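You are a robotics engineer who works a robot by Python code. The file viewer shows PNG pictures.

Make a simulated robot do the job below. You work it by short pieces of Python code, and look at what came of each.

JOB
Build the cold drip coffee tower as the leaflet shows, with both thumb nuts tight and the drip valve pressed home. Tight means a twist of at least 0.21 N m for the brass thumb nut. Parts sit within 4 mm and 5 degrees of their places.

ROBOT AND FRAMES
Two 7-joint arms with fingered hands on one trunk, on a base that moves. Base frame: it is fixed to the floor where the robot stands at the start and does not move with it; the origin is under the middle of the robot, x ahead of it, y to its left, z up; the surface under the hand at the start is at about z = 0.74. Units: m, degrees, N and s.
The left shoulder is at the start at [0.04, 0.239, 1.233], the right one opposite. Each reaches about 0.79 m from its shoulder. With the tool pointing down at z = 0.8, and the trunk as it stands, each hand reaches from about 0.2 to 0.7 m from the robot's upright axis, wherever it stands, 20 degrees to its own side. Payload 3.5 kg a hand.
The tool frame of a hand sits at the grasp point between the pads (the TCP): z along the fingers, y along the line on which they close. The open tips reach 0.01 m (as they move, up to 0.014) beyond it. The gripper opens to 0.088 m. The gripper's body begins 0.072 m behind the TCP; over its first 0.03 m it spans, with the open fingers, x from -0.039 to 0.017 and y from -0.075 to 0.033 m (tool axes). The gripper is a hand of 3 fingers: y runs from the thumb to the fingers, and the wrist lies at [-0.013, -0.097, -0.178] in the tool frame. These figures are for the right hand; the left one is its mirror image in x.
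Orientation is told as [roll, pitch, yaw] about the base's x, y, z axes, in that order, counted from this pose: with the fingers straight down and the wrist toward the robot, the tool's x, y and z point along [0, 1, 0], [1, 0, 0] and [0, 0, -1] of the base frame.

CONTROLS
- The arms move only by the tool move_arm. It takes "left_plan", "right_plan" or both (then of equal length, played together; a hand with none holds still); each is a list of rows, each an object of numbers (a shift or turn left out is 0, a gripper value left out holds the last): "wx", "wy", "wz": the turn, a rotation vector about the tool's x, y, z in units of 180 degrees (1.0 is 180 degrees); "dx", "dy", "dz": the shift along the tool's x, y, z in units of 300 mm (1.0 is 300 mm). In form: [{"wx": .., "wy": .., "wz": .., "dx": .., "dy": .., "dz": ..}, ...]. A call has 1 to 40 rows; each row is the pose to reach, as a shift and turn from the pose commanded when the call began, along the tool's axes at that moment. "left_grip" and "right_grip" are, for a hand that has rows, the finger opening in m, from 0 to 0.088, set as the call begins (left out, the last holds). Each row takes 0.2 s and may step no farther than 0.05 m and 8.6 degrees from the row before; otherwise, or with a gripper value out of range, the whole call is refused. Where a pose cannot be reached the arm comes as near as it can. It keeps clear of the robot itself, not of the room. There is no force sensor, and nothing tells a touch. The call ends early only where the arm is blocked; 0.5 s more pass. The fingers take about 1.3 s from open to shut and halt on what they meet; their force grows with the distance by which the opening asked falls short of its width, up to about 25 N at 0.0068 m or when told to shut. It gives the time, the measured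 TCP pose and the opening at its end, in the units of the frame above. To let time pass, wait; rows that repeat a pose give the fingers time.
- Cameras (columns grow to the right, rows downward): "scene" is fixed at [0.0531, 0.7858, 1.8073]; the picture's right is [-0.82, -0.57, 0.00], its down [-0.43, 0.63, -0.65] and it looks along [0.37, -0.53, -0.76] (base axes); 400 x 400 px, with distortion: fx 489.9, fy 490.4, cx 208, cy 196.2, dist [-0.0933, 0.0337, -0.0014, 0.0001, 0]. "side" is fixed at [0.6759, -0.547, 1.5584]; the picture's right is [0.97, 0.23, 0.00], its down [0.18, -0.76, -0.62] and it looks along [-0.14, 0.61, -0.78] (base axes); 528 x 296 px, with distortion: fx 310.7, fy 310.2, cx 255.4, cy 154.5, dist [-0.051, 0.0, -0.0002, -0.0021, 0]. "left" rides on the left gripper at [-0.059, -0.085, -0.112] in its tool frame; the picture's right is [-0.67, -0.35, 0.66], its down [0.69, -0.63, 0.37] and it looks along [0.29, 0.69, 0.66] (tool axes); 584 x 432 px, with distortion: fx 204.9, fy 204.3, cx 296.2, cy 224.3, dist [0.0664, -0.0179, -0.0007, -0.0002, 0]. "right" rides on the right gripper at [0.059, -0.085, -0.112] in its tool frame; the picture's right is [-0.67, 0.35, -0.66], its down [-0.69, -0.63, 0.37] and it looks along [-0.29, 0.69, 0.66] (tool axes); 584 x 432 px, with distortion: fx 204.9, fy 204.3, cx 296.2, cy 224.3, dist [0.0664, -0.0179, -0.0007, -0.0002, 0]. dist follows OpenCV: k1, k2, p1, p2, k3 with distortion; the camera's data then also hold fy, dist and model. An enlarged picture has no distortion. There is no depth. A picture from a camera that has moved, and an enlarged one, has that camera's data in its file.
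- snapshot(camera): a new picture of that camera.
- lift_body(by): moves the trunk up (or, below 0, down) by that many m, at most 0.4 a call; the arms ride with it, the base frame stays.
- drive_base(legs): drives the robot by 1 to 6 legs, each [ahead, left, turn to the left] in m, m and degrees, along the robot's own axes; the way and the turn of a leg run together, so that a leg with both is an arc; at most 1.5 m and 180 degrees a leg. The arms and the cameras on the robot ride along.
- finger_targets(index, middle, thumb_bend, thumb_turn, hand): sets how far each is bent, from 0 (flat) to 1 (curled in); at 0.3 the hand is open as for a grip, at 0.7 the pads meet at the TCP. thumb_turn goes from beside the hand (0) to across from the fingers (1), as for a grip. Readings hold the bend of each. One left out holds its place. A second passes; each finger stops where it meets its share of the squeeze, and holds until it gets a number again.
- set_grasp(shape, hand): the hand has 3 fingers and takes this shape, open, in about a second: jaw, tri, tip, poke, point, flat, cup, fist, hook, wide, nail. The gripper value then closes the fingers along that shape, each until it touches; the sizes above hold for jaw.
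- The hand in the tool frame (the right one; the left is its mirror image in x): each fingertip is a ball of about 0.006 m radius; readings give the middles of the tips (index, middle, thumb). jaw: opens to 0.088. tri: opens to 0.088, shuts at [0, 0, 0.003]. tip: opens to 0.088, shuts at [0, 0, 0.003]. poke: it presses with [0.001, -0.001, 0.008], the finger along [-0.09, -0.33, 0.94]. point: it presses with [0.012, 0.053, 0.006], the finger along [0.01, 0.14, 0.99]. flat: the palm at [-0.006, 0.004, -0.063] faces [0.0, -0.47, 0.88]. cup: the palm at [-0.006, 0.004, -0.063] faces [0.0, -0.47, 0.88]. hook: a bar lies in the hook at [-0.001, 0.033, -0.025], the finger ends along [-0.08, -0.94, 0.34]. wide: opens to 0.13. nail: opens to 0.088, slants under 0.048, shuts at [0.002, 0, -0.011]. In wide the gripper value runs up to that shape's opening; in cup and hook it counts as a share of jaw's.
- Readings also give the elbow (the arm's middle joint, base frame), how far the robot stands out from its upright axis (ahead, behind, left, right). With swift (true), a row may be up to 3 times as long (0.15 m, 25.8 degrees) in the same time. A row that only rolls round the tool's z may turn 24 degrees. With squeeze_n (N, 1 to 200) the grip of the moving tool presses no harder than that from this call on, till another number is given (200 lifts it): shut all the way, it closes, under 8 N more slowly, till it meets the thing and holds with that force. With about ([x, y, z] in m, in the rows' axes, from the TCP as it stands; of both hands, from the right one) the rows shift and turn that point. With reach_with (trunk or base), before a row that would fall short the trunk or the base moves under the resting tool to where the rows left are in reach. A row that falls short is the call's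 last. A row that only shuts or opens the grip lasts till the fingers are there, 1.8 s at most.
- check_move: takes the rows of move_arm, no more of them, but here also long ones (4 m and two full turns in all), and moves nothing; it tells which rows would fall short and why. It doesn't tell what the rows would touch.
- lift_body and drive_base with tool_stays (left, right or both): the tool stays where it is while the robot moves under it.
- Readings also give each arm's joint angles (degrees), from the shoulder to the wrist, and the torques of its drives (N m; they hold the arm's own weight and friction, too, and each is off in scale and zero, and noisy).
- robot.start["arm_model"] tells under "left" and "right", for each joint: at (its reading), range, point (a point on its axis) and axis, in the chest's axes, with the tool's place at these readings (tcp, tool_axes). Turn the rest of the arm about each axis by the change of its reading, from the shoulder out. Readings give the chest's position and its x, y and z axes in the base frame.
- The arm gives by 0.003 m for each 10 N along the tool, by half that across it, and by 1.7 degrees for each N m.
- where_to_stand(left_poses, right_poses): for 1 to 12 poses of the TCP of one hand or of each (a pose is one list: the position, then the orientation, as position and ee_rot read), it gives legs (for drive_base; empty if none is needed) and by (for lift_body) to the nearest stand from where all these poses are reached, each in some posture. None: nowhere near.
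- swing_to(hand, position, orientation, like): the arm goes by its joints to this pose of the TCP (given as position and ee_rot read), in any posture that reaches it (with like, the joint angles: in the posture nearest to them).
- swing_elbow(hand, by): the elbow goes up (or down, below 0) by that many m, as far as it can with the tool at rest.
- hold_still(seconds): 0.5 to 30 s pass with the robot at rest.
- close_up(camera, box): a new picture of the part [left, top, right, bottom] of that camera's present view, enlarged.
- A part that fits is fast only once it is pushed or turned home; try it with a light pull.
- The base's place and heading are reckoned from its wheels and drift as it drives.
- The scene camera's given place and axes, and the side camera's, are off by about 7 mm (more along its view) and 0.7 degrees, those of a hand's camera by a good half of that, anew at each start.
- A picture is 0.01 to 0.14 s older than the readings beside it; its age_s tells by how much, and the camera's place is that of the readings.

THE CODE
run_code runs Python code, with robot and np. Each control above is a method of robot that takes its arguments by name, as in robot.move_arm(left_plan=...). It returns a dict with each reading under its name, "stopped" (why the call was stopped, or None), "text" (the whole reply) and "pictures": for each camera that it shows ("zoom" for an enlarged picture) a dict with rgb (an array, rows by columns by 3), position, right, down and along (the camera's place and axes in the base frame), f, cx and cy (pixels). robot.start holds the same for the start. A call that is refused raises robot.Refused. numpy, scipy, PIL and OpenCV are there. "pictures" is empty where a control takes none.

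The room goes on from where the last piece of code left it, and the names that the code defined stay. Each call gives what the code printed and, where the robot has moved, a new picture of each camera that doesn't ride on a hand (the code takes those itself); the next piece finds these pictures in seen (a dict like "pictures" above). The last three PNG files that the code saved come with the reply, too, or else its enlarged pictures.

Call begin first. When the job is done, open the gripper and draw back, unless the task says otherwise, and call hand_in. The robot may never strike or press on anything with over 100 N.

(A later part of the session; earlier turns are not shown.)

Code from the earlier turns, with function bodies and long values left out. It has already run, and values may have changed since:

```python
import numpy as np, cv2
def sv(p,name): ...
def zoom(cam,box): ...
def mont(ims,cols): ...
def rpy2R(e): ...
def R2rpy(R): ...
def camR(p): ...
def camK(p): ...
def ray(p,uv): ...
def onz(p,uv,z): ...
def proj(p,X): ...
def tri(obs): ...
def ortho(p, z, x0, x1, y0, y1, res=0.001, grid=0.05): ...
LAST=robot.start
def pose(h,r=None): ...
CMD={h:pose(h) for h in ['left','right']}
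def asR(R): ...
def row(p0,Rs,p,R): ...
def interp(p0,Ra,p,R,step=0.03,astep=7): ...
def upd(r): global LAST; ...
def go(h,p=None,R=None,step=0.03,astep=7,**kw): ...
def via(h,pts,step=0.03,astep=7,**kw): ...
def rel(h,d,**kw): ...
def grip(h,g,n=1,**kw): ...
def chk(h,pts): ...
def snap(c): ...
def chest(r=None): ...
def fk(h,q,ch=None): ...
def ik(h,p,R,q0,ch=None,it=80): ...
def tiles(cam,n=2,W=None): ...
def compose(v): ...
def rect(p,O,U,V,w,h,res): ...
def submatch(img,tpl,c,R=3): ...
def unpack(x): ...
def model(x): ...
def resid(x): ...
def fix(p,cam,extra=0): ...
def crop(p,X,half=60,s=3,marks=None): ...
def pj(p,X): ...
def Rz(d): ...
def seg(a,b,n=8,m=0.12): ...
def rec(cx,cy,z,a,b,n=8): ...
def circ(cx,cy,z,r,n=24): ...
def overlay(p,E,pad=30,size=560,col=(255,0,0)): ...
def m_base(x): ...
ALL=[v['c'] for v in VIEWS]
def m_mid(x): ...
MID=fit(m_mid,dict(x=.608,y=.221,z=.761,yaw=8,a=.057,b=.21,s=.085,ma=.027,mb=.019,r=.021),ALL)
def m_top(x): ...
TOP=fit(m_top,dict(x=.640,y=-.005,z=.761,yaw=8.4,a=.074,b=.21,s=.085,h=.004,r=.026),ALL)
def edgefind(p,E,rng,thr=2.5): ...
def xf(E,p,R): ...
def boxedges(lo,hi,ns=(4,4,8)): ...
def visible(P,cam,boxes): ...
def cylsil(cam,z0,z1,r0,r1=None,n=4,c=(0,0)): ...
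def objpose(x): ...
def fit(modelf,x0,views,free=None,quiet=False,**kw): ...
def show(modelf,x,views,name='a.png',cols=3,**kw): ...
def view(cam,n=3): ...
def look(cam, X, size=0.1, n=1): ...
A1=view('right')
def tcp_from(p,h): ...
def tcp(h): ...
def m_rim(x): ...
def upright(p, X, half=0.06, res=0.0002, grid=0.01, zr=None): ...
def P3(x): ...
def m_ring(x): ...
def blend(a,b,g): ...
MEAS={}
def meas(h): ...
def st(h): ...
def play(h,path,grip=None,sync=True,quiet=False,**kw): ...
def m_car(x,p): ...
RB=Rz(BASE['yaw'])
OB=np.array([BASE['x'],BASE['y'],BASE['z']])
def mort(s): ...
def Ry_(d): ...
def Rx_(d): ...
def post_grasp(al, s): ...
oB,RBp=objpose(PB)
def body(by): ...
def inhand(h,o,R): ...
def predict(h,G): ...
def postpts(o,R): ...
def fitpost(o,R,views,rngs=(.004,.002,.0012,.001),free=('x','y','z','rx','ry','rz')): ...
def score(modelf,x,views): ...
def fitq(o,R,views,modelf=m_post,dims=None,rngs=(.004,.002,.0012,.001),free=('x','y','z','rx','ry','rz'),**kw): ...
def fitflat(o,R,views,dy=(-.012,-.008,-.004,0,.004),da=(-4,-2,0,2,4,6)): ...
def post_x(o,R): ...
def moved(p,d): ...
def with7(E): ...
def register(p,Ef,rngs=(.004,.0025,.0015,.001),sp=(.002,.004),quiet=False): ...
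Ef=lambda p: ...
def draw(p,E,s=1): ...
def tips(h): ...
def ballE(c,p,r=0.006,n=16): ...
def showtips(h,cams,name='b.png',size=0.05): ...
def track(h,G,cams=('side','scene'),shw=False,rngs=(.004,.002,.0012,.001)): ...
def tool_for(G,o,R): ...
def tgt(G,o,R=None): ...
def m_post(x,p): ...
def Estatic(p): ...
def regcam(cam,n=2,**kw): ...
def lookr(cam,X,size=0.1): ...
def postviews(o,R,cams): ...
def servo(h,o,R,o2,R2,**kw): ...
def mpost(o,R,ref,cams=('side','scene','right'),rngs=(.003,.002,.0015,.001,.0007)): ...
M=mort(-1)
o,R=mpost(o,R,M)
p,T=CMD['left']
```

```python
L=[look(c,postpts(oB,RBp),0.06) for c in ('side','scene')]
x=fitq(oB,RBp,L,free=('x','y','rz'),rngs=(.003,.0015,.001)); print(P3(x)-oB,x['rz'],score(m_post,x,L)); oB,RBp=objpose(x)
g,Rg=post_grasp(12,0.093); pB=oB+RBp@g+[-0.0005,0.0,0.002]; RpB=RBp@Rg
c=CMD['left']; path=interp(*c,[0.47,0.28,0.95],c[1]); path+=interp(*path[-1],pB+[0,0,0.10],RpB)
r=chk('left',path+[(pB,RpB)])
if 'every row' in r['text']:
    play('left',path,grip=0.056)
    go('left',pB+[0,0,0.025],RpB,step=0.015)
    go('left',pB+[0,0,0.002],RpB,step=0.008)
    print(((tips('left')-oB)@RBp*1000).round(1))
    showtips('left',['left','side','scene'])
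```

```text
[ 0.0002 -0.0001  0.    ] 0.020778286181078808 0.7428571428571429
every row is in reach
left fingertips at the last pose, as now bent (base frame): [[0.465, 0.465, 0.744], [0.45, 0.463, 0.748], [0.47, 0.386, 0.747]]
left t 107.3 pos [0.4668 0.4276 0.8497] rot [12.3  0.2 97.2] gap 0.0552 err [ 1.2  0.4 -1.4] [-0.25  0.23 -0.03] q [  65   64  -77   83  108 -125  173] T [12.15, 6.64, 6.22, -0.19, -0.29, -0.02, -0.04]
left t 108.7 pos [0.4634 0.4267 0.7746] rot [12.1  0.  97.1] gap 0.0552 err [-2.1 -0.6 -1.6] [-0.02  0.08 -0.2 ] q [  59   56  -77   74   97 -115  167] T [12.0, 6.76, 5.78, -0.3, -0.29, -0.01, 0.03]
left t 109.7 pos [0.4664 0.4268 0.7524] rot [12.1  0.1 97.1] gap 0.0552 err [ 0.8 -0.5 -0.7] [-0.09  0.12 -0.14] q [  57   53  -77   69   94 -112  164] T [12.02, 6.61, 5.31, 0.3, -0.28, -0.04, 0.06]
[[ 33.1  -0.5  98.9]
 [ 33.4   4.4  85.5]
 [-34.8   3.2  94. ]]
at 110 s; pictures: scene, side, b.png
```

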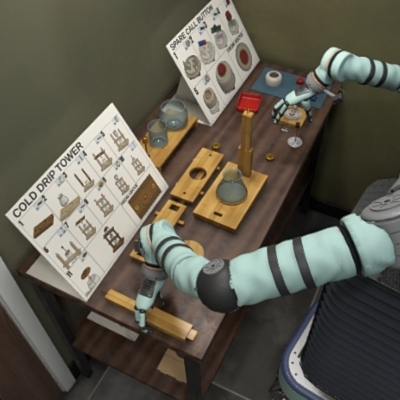

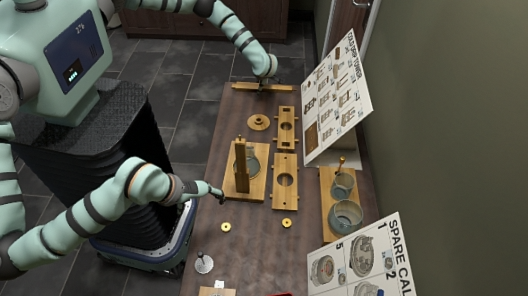

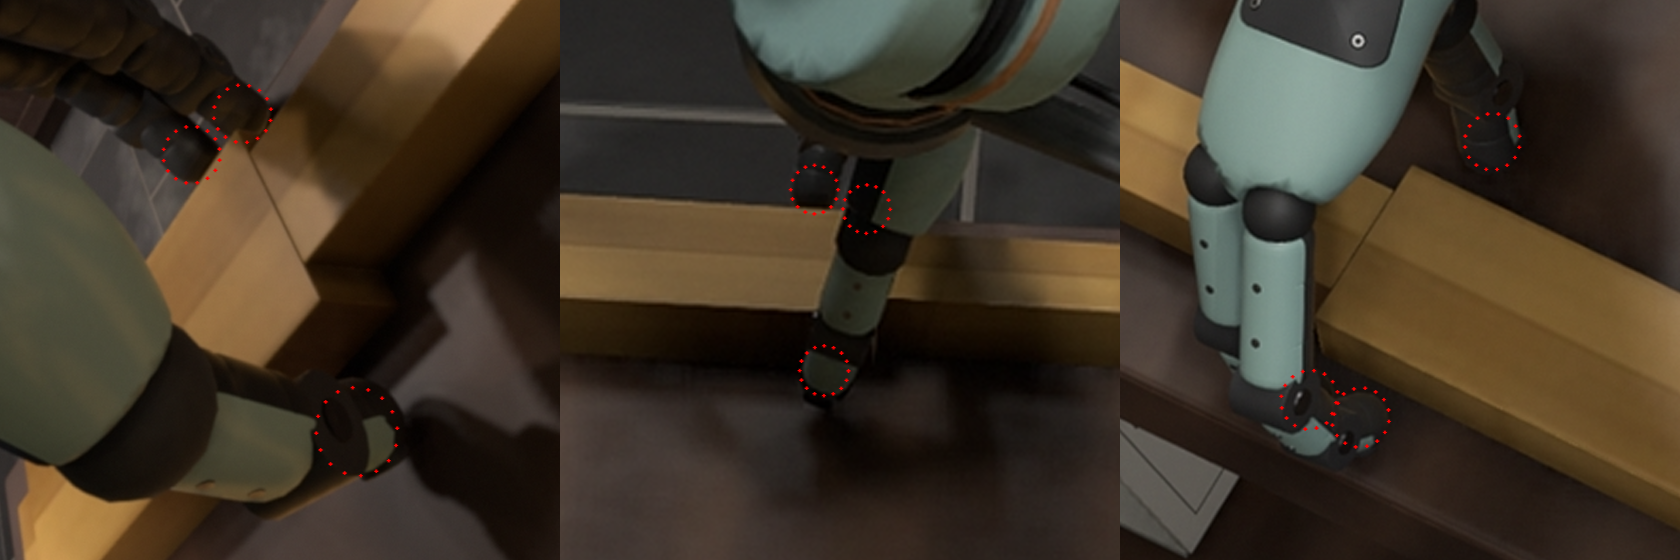

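```python
rel('left',[-0.001,0.0005,-0.0012],sync=False)
grip('left',0.0,squeeze_n=14)
print(((tips('left')-oB)@RBp*1000).round(1))
GP=inhand('left',oB,RBp)
rel('left',[0,0,0.012],step=0.004)
GP,o,R=track('left',GP,shw=True)
p1,T1=tgt(GP,mort(1)+[0,0.08,0.07])
path=interp(*CMD['left'],CMD['left'][0]+[0,0,0.10],CMD['left'][1],step=0.02)
path+=interp(*path[-1],p1,T1,step=0.02,astep=6)
r=chk('left',path)
```

```text
left t 110.2 pos [0.4653 0.4274 0.7531] rot [12.1  0.  97.1] gap 0.0552 err [ 0.  -0.   1.7] [ 0.06 -0.02 -0.08] q [  57   53  -77   69   94 -112  164] T [12.13, 6.91, 5.57, -0.11, -0.24, -0.06, -0.03]
left t 111.5 pos [0.4653 0.4273 0.7529] rot [12.1  0.  97.1] gap 0.0356 err [ 0.1 -0.1  1.5] [ 0.04 -0.02 -0.07] q [  57   53  -77   69   94 -112  164] T [12.47, 6.14, 5.41, -0.3, -0.32, -0.18, -0.03]
[[ 22.8   1.5  98.1]
 [ 22.8   4.   84.3]
 [-25.5   4.3  93. ]]
left t 112.6 pos [0.465  0.4272 0.7641] rot [11.9  0.1 97.5] gap 0.0343 err [-0.2 -0.2  0.7] [-0.01 -0.17  0.32] q [  58   55  -77   71   96 -114  166] T [13.14, 7.28, 5.84, -0.43, -0.23, -0.23, 0.03]
post [0.3722 0.4137 0.7581] axis [0.9905 0.1369 0.0124] score 0.8 change deg (tool) [ 0.3  -0.57 -0.14]
  tips [[23.4, 0.9, 98.3], [23.9, 4.8, 83.5], [-24.9, 3.6, 92.9]]
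every row is in reach
left fingertips at the last pose, as now bent (base frame): [[0.53, 0.175, 0.934], [0.529, 0.178, 0.919], [0.482, 0.171, 0.929]]
at 113 s; pictures: scene, side, a.png
```

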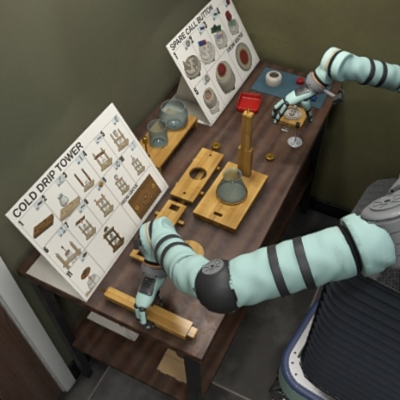

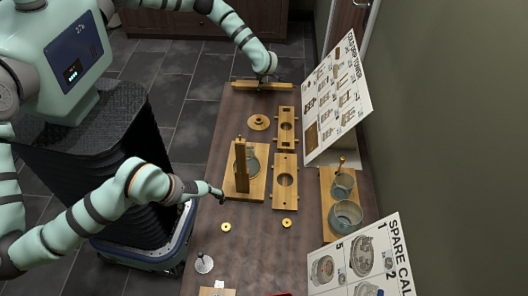

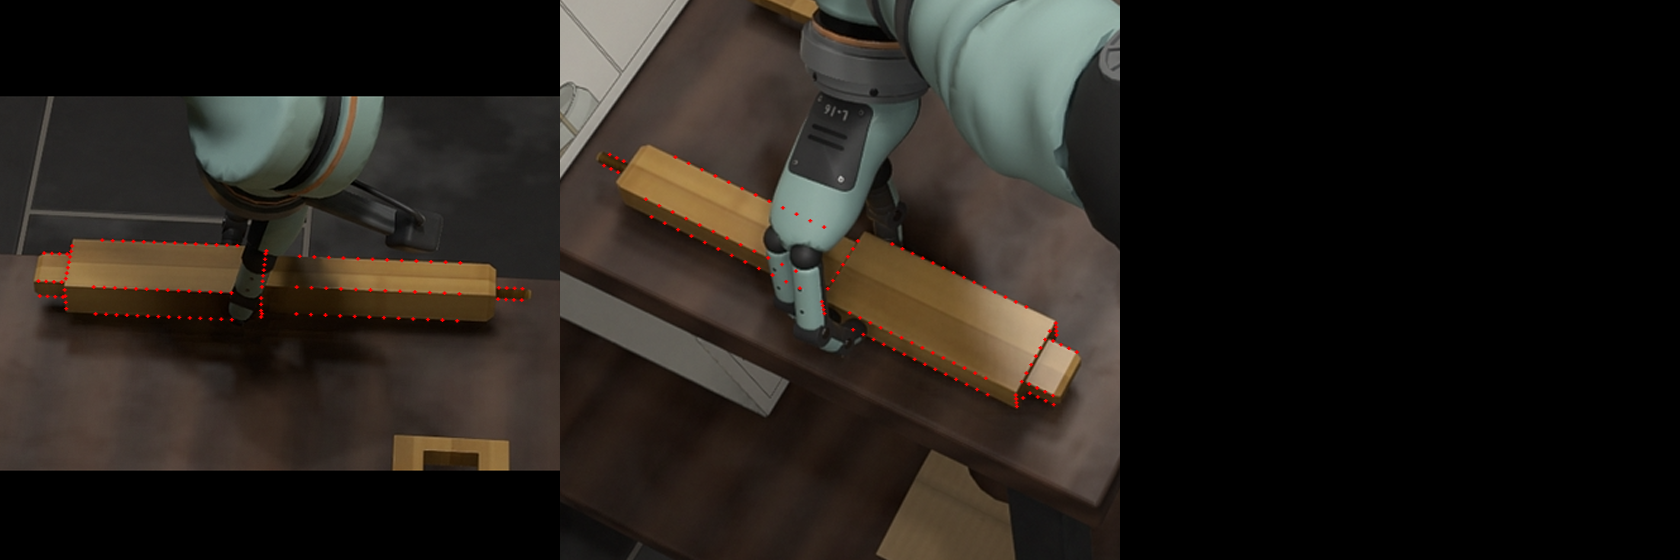

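```python
play('left',path)
GP,o,R=track('left',GP,rngs=(.006,.004,.002,.001))
M=mort(1)
via('left',[tgt(GP,M+[0,0,0.06]),tgt(GP,M+[0,0,0.032])],step=0.012)
o,R=predict('left',GP)
o,R=mpost(o,R,M,rngs=(.004,.003,.002,.0015,.001,.0007))
```

```text
left t 118.1 pos [0.5043 0.1772 0.9303] rot [-77.3  -0.5   6.6] gap 0.0334 err [-2.1  0.   0.6] [ 0.06 -0.15 -0.08] q [ 27  64 -44 103   6  10 131] T [8.61, 7.05, 7.2, 2.69, 0.19, 0.51, -0.04]
post [0.5043 0.1717 0.8342] axis [0.0142 0.0174 0.9997] score 0.53 change deg (tool) [-1.01 -0.92 -1.34]
  tips [[21.0, -0.6, 101.3], [21.8, 2.4, 87.7], [-25.6, 2.4, 95.2]]
left t 120.5 pos [0.5067 0.0957 0.8932] rot [-76.3  -1.2   5.3] gap 0.0333 err [ 1.9 -0.5 -0.8] [ 0.06  0.22 -0.11] q [ 30  50 -48 100   5   1 126] T [9.6, 5.31, 6.49, 3.0, 0.09, 0.62, 0.04]
post off mm [ 3.3  3.9 30.4] tenon tip [ 3.7  4.9 12.4] deg [ 3.13 -1.4  -0.38] score 0.42
at 120 s; pictures: scene, side, a.png
```

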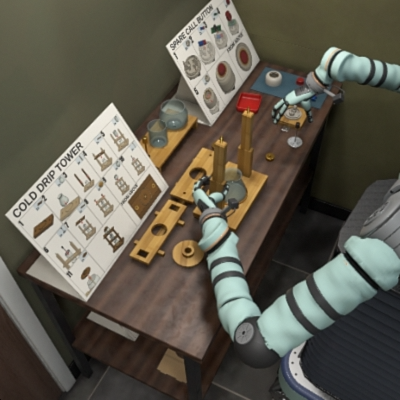

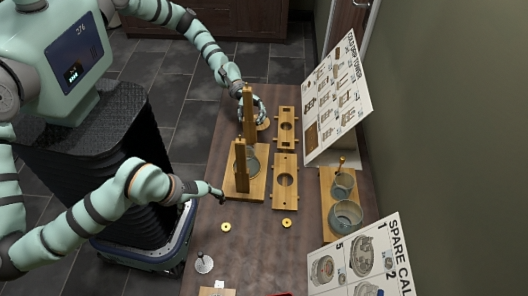

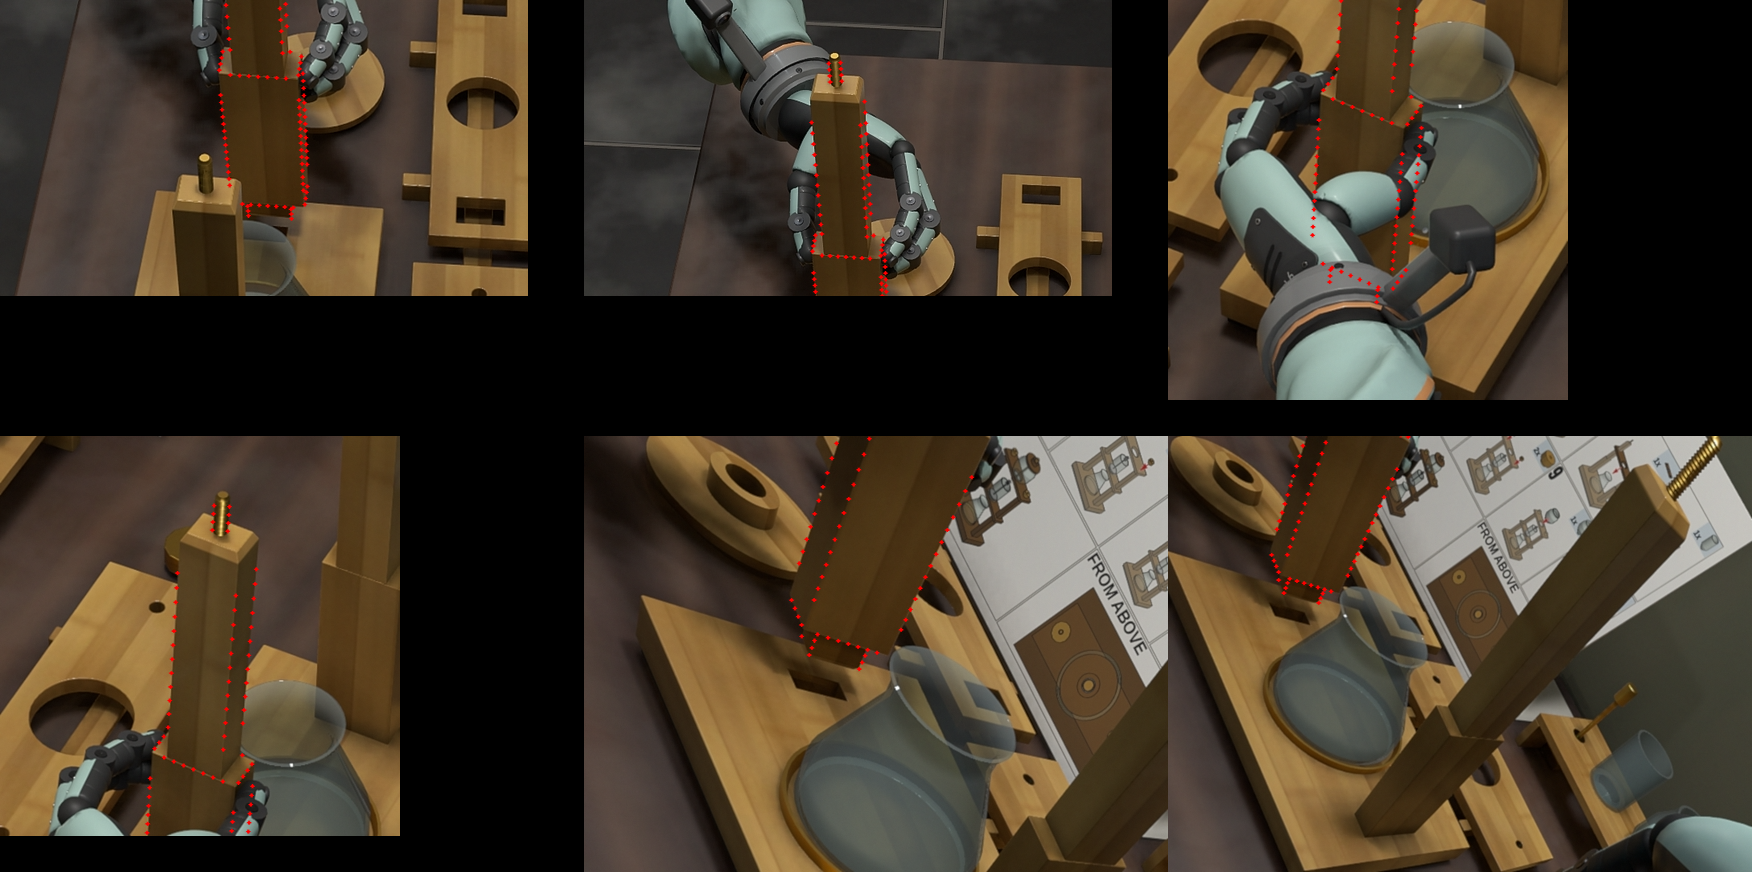

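```python
servo('left',o,R,M+[0,0,0.023],RB)
o,R=mpost(M+[0,0,0.023],RB,M,rngs=(.005,.003,.002,.0015,.001,.0007)); print(LAST['left_fingertips'])
servo('left',o,R,M+[0,0,0.021],RB)
o,R=mpost(M+[0,0,0.021],RB,M); print(LAST['left_fingertips'])
```

```text
left t 121.0 pos [0.5046 0.0978 0.8864] rot [-79.3   0.1   5.8] gap 0.0333 err [-0.7  0.8  0.5] [0.15 0.01 0.  ] q [ 28  48 -47  97   4   5 125] T [9.65, 4.48, 6.3, 2.97, 0.13, 0.67, 0.06]
post off mm [ 0.   0.5 23. ] tenon tip [0.  0.5 5. ] deg [ 0.18 -0.07 -0.05] score 0.42
[[-0.0054, 0.0235, 0.004], [0.0084, 0.0225, 0.0033], [0.0002, -0.0244, 0.0029]]
left t 121.5 pos [0.5056 0.0968 0.8838] rot [-79.4   0.    5.9] gap 0.0333 err [ 0.2 -0.1 -0.1] [ 0.27 -0.08  0.07] q [ 27  48 -47  97   4   5 125] T [9.08, 4.6, 6.24, 3.03, 0.05, 0.68, 0.0]
post off mm [-0.4  0.2 20.2] tenon tip [-0.4  0.2  2.2] deg [ 0.    0.02 -0.14] score 0.44
[[-0.0054, 0.0235, 0.004], [0.0084, 0.0225, 0.0033], [0.0002, -0.0244, 0.0029]]
at 122 s; pictures: scene, side, a.png
```

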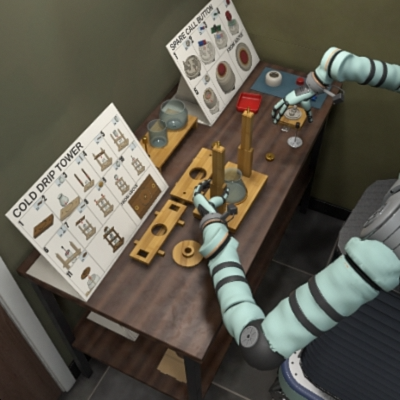

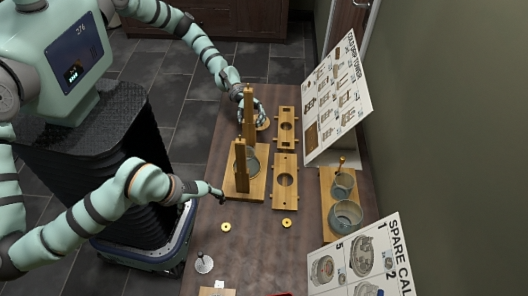

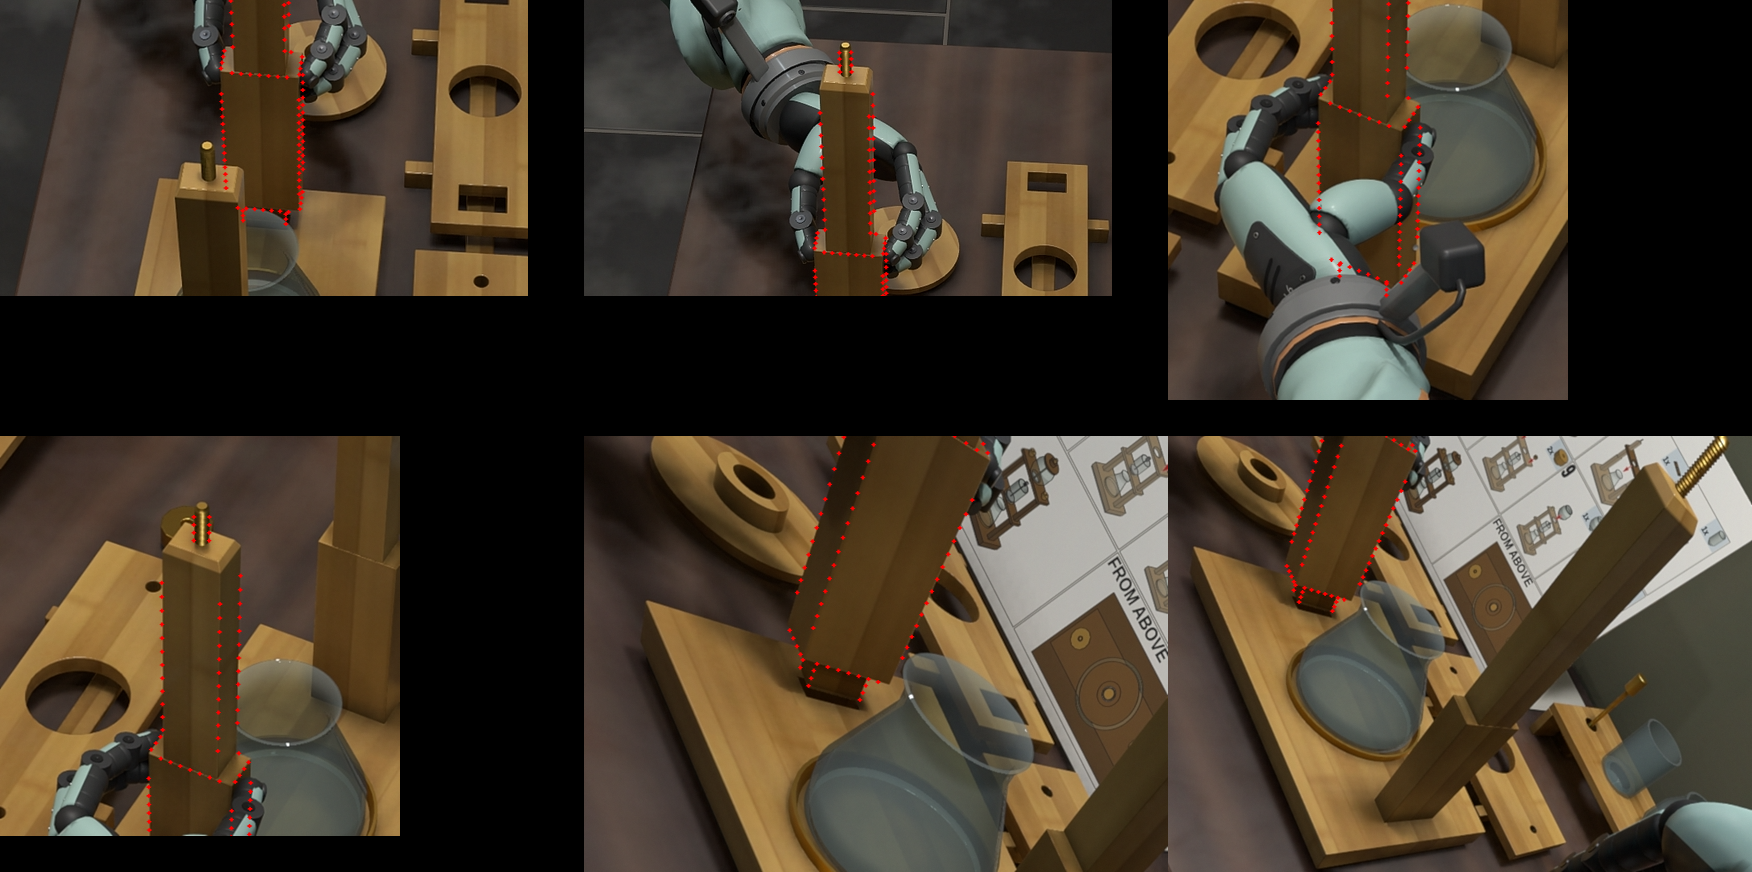

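```python
rel('left',[0.0004,-0.0002,-0.010],step=0.002,sync=False)
o,R=mpost(o+[0,0,-0.010],R,M)
if o[2]-M[2]<0.012:
    servo('left',o,R,M+[0,0,-0.002],RB,step=0.002)
    o,R=mpost(M,RB,M)
```

```text
left t 123.2 pos [0.5058 0.0969 0.8741] rot [-79.5   0.    5.9] gap 0.0334 err [-0.   0.3  0.2] [ 0.23 -0.1   0.08] q [ 27  47 -47  95   3   7 124] T [9.7, 4.54, 5.74, 3.09, 0.05, 0.69, 0.01]
post off mm [-0.1 -0.3 10.9] tenon tip [-0.2 -0.4 -7.1] deg [-0.27  0.54 -0.6 ] score 0.42
left t 124.8 pos [0.5055 0.0958 0.8626] rot [-79.2  -0.6   6.2] gap 0.0334 err [ 0.5 -0.6  1.7] [ 0.18 -0.21 -0.14] q [ 26  45 -46  93   2   8 122] T [7.47, 4.25, 4.77, 2.25, -0.03, 0.27, -0.11]
post off mm [-0.1 -0.6  0.2] tenon tip [ -0.1  -0.6 -17.8] deg [-0.02  0.02  0.19] score 0.44
at 125 s; pictures: scene, side, a.png
```

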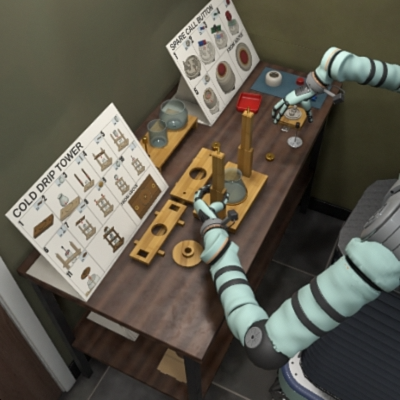

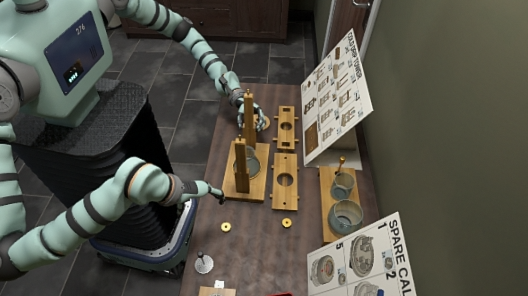

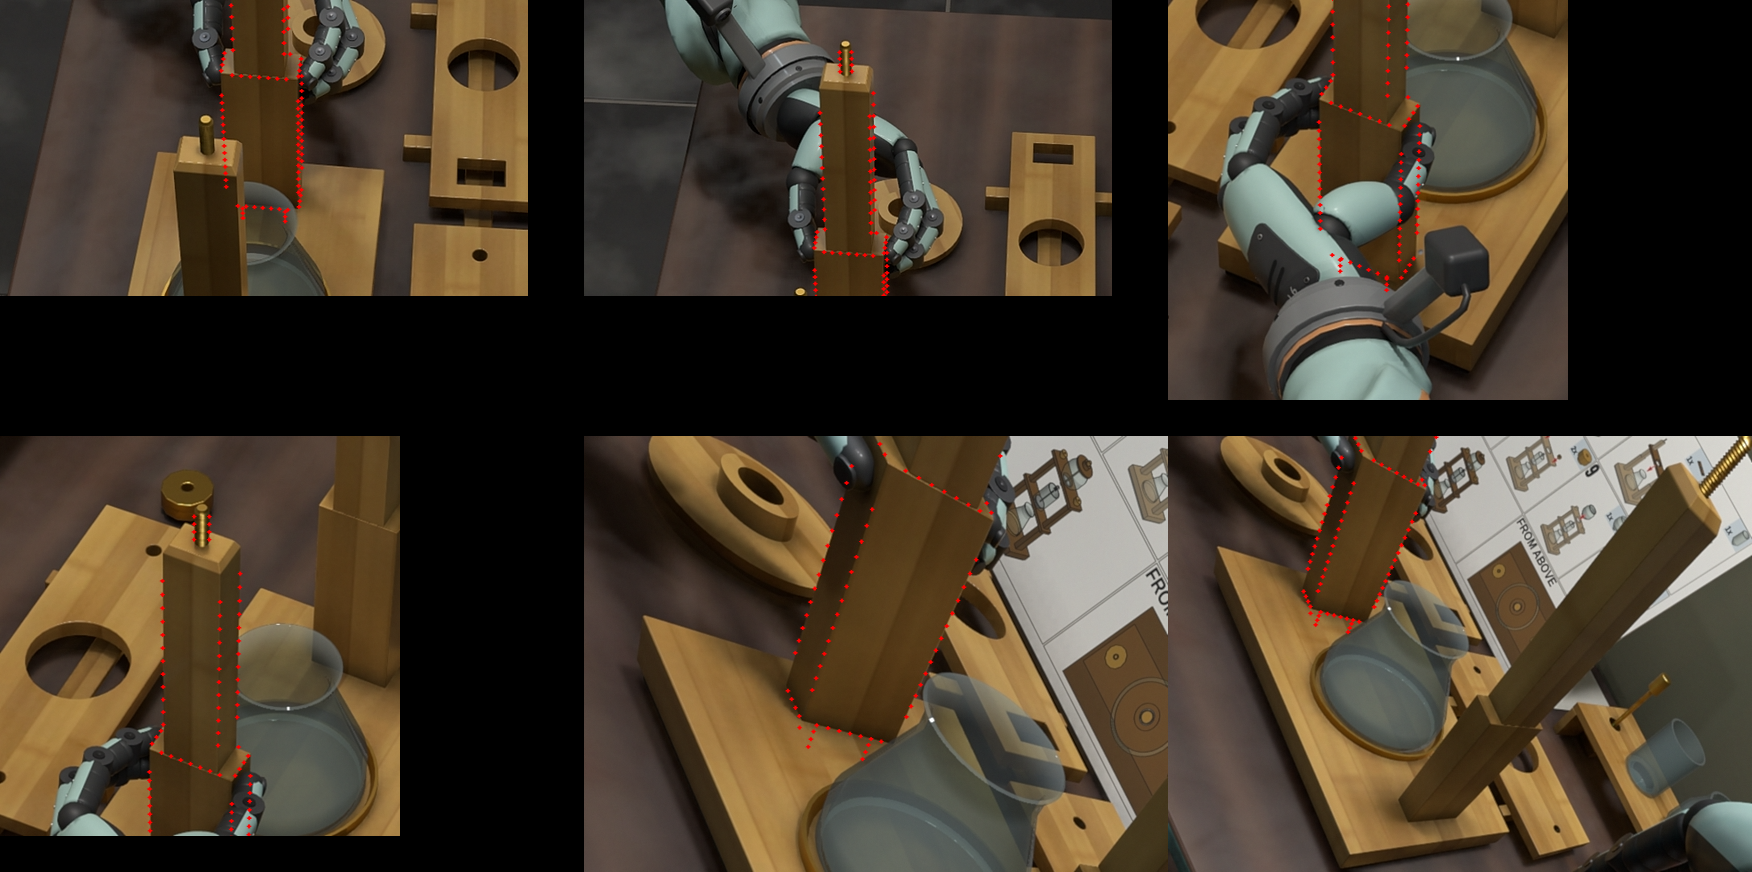

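```python
rel('left',[0,0.0003,0.001],sync=False,quiet=True)
grip('left',0.07)
CMD['left']=blend(CMD['left'],MEAS['left'],0.8)
p,T=CMD['left']
via('left',[(p-0.05*T[:,2],None),(p+[-0.02,0.08,0.05]-0.05*T[:,2],None)],step=0.015)
oL,RL_=mpost(M,RB,M)
def m_shelf(x,p):
    # origin: middle of the top face
    o,R=objpose(x); cam=R.T@(p['position']-o)
    B=[((-x['a']/2,-x['b']/2,-x['t']),(x['a']/2,x['b']/2,0))]
    E=boxedges(*B[0],(7,22,2)); v=visible(E[:,:3],cam,B)
    zf=0 if cam[2]>0 else -x['t']
    if 'ma' in x: H=np.vstack([rec(0,.085,zf,x['ma'],x['mb'],5),rec(0,-.085,zf,x['ma'],x['mb'],5),circ(0,0,zf,x['r'])])
    else: H=np.vstack([circ(0,.085,zf,x['h'],10),circ(0,-.085,zf,x['h'],10),circ(0,0,zf,x['r'])])
    return xf(np.vstack([np.c_[E,v],with7(H)]),o,R)
MD=dict(a=.058,b=.210,t=.010,ma=.0274,mb=.0194,r=.0215); TD=dict(a=.074,b=.210,t=.010,h=.0038,r=.026)
x=fit(m_shelf,dict(x=MID['x'],y=MID['y'],z=MID['z'],R0=Rz(MID['yaw']),**MD),ALL,free=['t'],rngs=(.002,.001))
x=fit(m_shelf,dict(x=TOP['x'],y=TOP['y'],z=TOP['z'],R0=Rz(TOP['yaw']),**TD),ALL+[A1],free=['t'],rngs=(.003,.002,.001))
show(m_shelf,x,[ALL[10],ALL[13],A1],name='b.png')
RM=Rz(MID['yaw']); oM=P3(MID)
pM=oM+RM@[0,-0.001,-0.003]; RpM=rpy2R([0,0,MID['yaw']])
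path=interp(*CMD['left'],[0.50,0.27,0.93],[*map(list,rpy2R([-20,0,8]))] and rpy2R([-20,0,8])); path+=interp(*path[-1],pM+[0,0,0.08],RpM)
r=chk('left',path+[(pM,RpM),(pM+[0,0,0.15],RpM),(pM+[0,0,0.29],RpM),([0.516,0.008,1.05],RpM),([0.516,0.008,0.88],RpM)])
```

```text
left t 126.5 pos [0.5046 0.0966 0.8622] rot [-79.2  -0.4   6.3] gap 0.07 err [-0.3 -0.1  0.3] [ 0.24  0.06 -0.05] q [ 26  45 -46  93   2   8 122] T [8.87, 4.53, 5.47, 3.28, 0.04, 0.55, -0.06]
left t 129.1 pos [0.4787 0.227  0.921 ] rot [-79.5  -0.5   6.4] gap 0.0701 err [-0.5  1.6 -0.5] [-0.27 -0.15  0.05] q [ 18  67 -39 101   3  21 127] T [7.81, 7.65, 6.16, 1.61, 0.03, 0.6, -0.06]
post off mm [ 0.  -0.8  0.2] tenon tip [  0.   -0.8 -17.8] deg [-0.1  -0.01  0.46] score 0.46
{'t': 0.0093}
  n,res [(87, 0.08), (146, 0.16), (133, 0.13), (128, 0.17), (149, 0.07), (153, 0.12), (155, 0.11), (89, 0.16), (76, 0.14), (140, 0.11), (123, 0.11), (144, 0.08), (101, 0.08), (150, 0.13), (147, 0.12), (139, 0.09), (157, 0.13)]
{'t': 0.0095}
  n,res [(126, 0.12), (133, 0.12), (106, 0.06), (30, 0.12), (76, 0.15), (112, 0.1), (126, 0.08), (126, 0.09), (135, 0.16), (136, 0.08), (135, 0.11), (58, 0.1), (128, 0.16), (111, 0.11), (9, 0.13), (127, 0.08), (137, 0.14), (64, 0.61)]
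every row is in reach
left fingertips at the last pose, as now bent (base frame): [[0.558, 0.007, 0.876], [0.556, 0.021, 0.877], [0.475, 0.0, 0.878]]
at 129 s; pictures: scene, side, a.png, b.png
```

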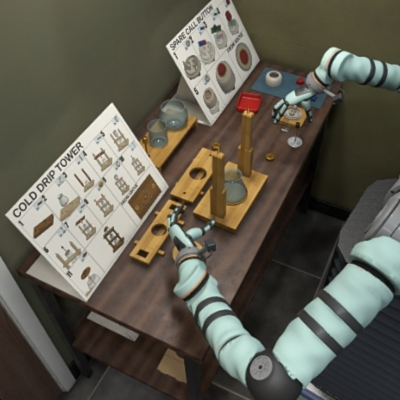

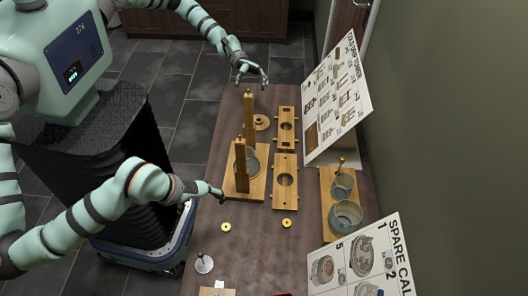

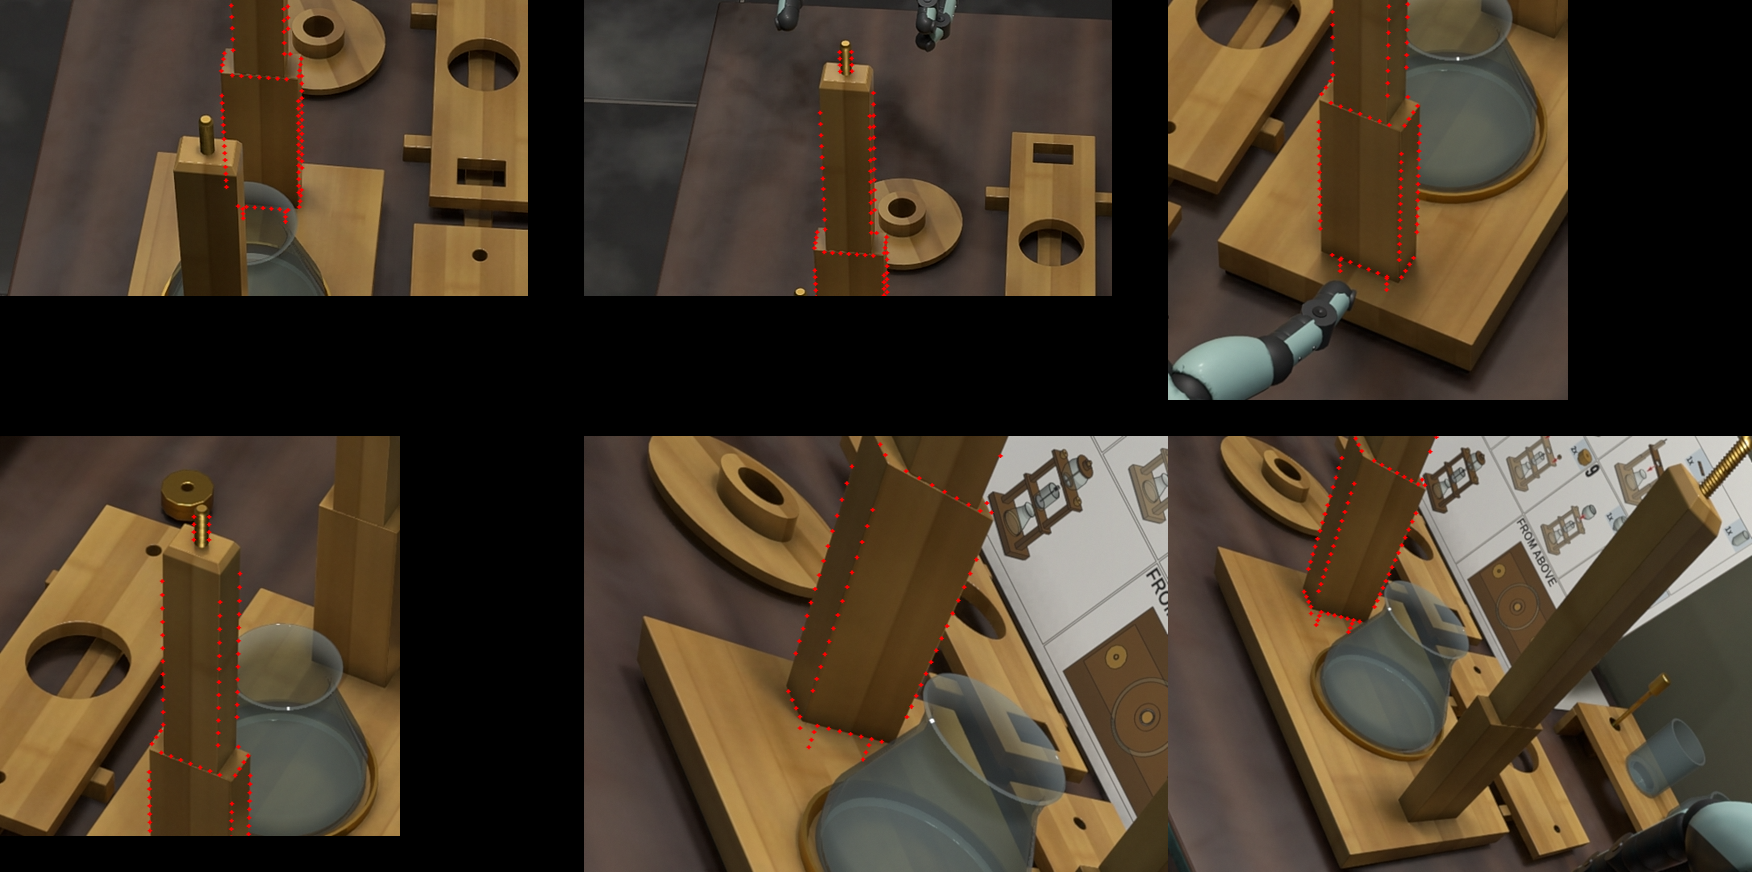

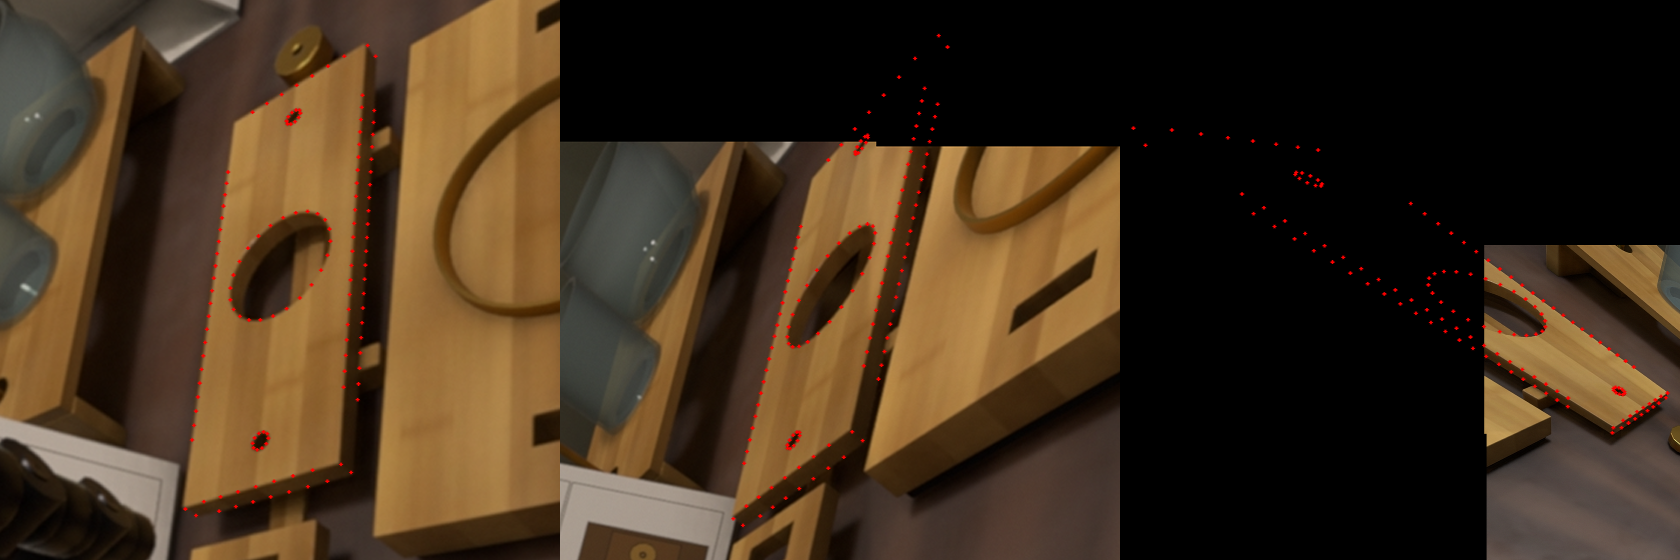

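```python
def chest_at(z):
    # chest pose against its height, from the three seen so far
    Z=[1.2323,1.1783,1.1288]; X=[-0.0093,0.0053,0.0232]; A=np.degrees(np.arcsin([0.0619,0.1101,0.1648]))
    return np.array([np.polyval(np.polyfit(Z,X,2),z),0.0,z]),Ry_(np.polyval(np.polyfit(Z,A,2),z))
def towerdist(P,top=1.02):
    # least distance of the forearm's axis and wrist to the tower's box
    S=np.vstack([np.linspace(P[3],P[5],15),P[6:7]]); Lc=(S-OB)@RB
    d=np.maximum(np.abs(Lc-[0,0,(top-OB[2])/2])-[0.037,0.105,(top-OB[2])/2],0); return np.linalg.norm(d,axis=1).min()
RT=Rz(TOP['yaw']); oT=P3(TOP)
for cz in (1.18,1.13,1.08,1.03):
    ch=chest_at(cz); print('chest',ch[0])
    for nm,p_,e in [('top',oT+RT@[0,-0.065,-0.003],[0,0,98.2]),('cyl',[0.81,-0.032,0.83],[0,-10,40]),('bowl',[0.8225,-0.129,0.84],[0,0,20]),('valve',[0.80,0.045,0.85],[0,-15,45])]:
        for q0 in ([40,40,-30,70,80,-90,10],[60,70,-70,50,120,-80,40]):
            q,err,P=ik('right',p_,e,q0,ch); print('  ',nm,q.round(),round(err,4),'elbow',P[3].round(2),'wrist',P[5].round(2),'clear',towerdist(P).round(3))
```

```text
chest [0.0048 0.     1.18  ]
   top [ 74.   6. -19.   4.  91. -79. -80.] 0.0673 elbow [ 0.33 -0.21  1.05] wrist [ 0.6  -0.16  0.96] clear 0.053
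   top [ 73.   6. -53.   4. 127. -80. -81.] 0.0791 elbow [ 0.33 -0.22  1.05] wrist [ 0.59 -0.16  0.94] clear 0.046
   cyl [ 71.   4. -51.  18. 100. -32. -36.] 0.1587 elbow [ 0.33 -0.14  1.08] wrist [ 0.58 -0.08  0.96] clear 0.0
   cyl [ 73.   1. -51.   4. 111. -35. -45.] 0.1619 elbow [ 0.33 -0.19  1.05] wrist [ 0.58 -0.11  0.94] clear 0.024
   bowl [ 75.   9. -68.   4. 103. -39.  -9.] 0.1458 elbow [ 0.34 -0.23  1.07] wrist [ 0.6  -0.18  0.97] clear 0.092
   bowl [ 74.  16. -76.  19. 101. -38.   3.] 0.1478 elbow [ 0.34 -0.19  1.08] wrist [ 0.6  -0.18  0.97] clear 0.085
   valve [ 79.   2. -64.  10. 120. -22. -46.] 0.0957 elbow [ 0.34 -0.18  1.09] wrist [ 0.59 -0.07  1.  ] clear 0.0
   valve [ 76.  -5. -44.   4. 111. -31. -54.] 0.1607 elbow [ 0.32 -0.15  1.06] wrist [ 0.57 -0.04  0.95] clear 0.0
chest [0.0227 0.     1.13  ]
   top [ 81.   8. -15.   4.  91. -87. -75.] 0.0362 elbow [ 0.36 -0.21  1.02] wrist [ 0.63 -0.17  0.95] clear 0.08
   top [ 81.  13. -75.  10. 150. -81. -76.] 0.0356 elbow [ 0.37 -0.24  1.04] wrist [ 0.63 -0.17  0.94] clear 0.078
   cyl [ 79.  10. -50.  19.  93. -39. -23.] 0.1031 elbow [ 0.36 -0.16  1.05] wrist [ 0.63 -0.11  0.95] clear 0.029
   cyl [ 79.  11. -59.  19. 105. -38. -26.] 0.1097 elbow [ 0.36 -0.16  1.05] wrist [ 0.63 -0.12  0.95] clear 0.034
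   bowl [ 81.  17. -57.  19.  81. -47.   8.] 0.0866 elbow [ 0.37 -0.18  1.07] wrist [ 0.65 -0.17  0.99] clear 0.077
   bowl [ 84.  12. -69.   4. 107. -45.  -7.] 0.1007 elbow [ 0.37 -0.23  1.06] wrist [ 0.65 -0.18  0.98] clear 0.099
   valve [ 80.   6. -55.  20. 101. -34. -28.] 0.1134 elbow [ 0.35 -0.13  1.05] wrist [ 0.61 -0.06  0.95] clear 0.0
   valve [ 84.  -1. -49.   4. 110. -36. -44.] 0.1157 elbow [ 0.36 -0.16  1.03] wrist [ 0.61 -0.06  0.95] clear 0.0
chest [0.0451 0.     1.08  ]
   top [ 88.  11. -19.   5. 100. -95. -69.] 0.0053 elbow [ 0.39 -0.21  1.  ] wrist [ 0.67 -0.16  0.94] clear 0.088
   top [ 86.  17. -54.  17. 132. -91. -64.] 0.006 elbow [ 0.39 -0.18  1.02] wrist [ 0.67 -0.16  0.94] clear 0.076
   cyl [ 88.  13. -42.  19.  88. -47. -19.] 0.0529 elbow [ 0.39 -0.16  1.04] wrist [ 0.67 -0.12  0.97] clear 0.039
   cyl [ 93.   8. -53.   4. 110. -46. -32.] 0.0595 elbow [ 0.4  -0.2   1.02] wrist [ 0.67 -0.12  0.96] clear 0.055
   bowl [ 89.  20. -46.  22.  77. -56.  11.] 0.0452 elbow [ 0.4  -0.19  1.05] wrist [ 0.69 -0.17  1.  ] clear 0.085
   bowl [ 95.  18. -82.  10. 119. -48.  -1.] 0.0434 elbow [ 0.41 -0.24  1.05] wrist [ 0.68 -0.18  1.  ] clear 0.11
   valve [ 95.   2. -39.   4.  97. -42. -35.] 0.0597 elbow [ 0.39 -0.16  1.02] wrist [ 0.66 -0.06  0.97] clear 0.002
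   valve [ 90.   9. -56.  19. 104. -40. -24.] 0.0648 elbow [ 0.38 -0.13  1.03] wrist [ 0.66 -0.06  0.97] clear 0.0
chest [0.0718 0.     1.03  ]
   top [  78.   23.  -25.   48.  111. -107.  -38.] 0.0002 elbow [ 0.41 -0.26  0.91] wrist [ 0.68 -0.16  0.94] clear 0.106
   top [ 85.  31. -52.  49. 129. -91. -45.] 0.0 elbow [ 0.42 -0.29  0.95] wrist [ 0.68 -0.16  0.94] clear 0.114
   cyl [ 96.  16. -32.  21.  82. -57. -13.] 0.0114 elbow [ 0.43 -0.17  1.02] wrist [ 0.71 -0.12  0.98] clear 0.052
   cyl [100.  18. -56.  19. 105. -52. -15.] 0.0141 elbow [ 0.43 -0.16  1.02] wrist [ 0.71 -0.12  0.98] clear 0.048
   bowl [105.  17. -31.   4.  72. -61.   1.] 0.0151 elbow [ 0.43 -0.22  1.01] wrist [ 0.72 -0.17  1.01] clear 0.104
   bowl [105.  18. -62.   5. 103. -60.   2.] 0.0183 elbow [ 0.44 -0.23  1.02] wrist [ 0.72 -0.17  1.01] clear 0.109
   valve [ 99.  10. -35.  20.  85. -51. -16.] 0.0155 elbow [ 0.42 -0.13  1.02] wrist [ 0.69 -0.06  0.99] clear 0.004
   valve [105.   6. -50.   4. 109. -48. -29.] 0.0185 elbow [ 0.43 -0.16  1.  ] wrist [ 0.69 -0.06  0.99] clear 0.021
at 129 s; pictures: none, as the robot has not moved
```

```python
play('left',path,grip=0.078)
go('left',pM+[0,0,0.025],RpM,step=0.015)
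go('left',pM,RpM,step=0.008)
print(((tips('left')-oM)@RM*1000).round(1))
showtips('left',['left','side','scene'])
```

```text
left t 133.4 pos [0.6119 0.22   0.8402] rot [0.  0.1 8.2] gap 0.0789 err [ 2.4 -1.6  1.3] [ 0.03  0.1  -0.01] q [  97   45 -124   82   62  -40  110] T [15.37, 3.3, 4.83, -2.84, -0.17, 0.14, -0.03]
left t 134.8 pos [0.6083 0.2224 0.7826] rot [0.1 0.2 8.3] gap 0.0789 err [-1.2  0.8 -1.2] [0.09 0.21 0.05] q [  88   41 -122   75   55  -38  113] T [14.85, 4.56, 4.85, -2.09, -0.24, 0.03, 0.0]
left t 135.9 pos [0.6096 0.2216 0.7592] rot [0.  0.2 8.3] gap 0.0789 err [ 0.2 -0.   0.3] [-0.    0.19  0.03] q [  85   39 -121   70   53  -37  113] T [14.59, 4.27, 4.49, -2.12, -0.22, 0.04, 0.04]
[[ 44.8  -6.5  -6.6]
 [ 45.1   7.8  -6.8]
 [-45.8  -1.2  -4.7]]
at 136 s; pictures: scene, side, b.png
```

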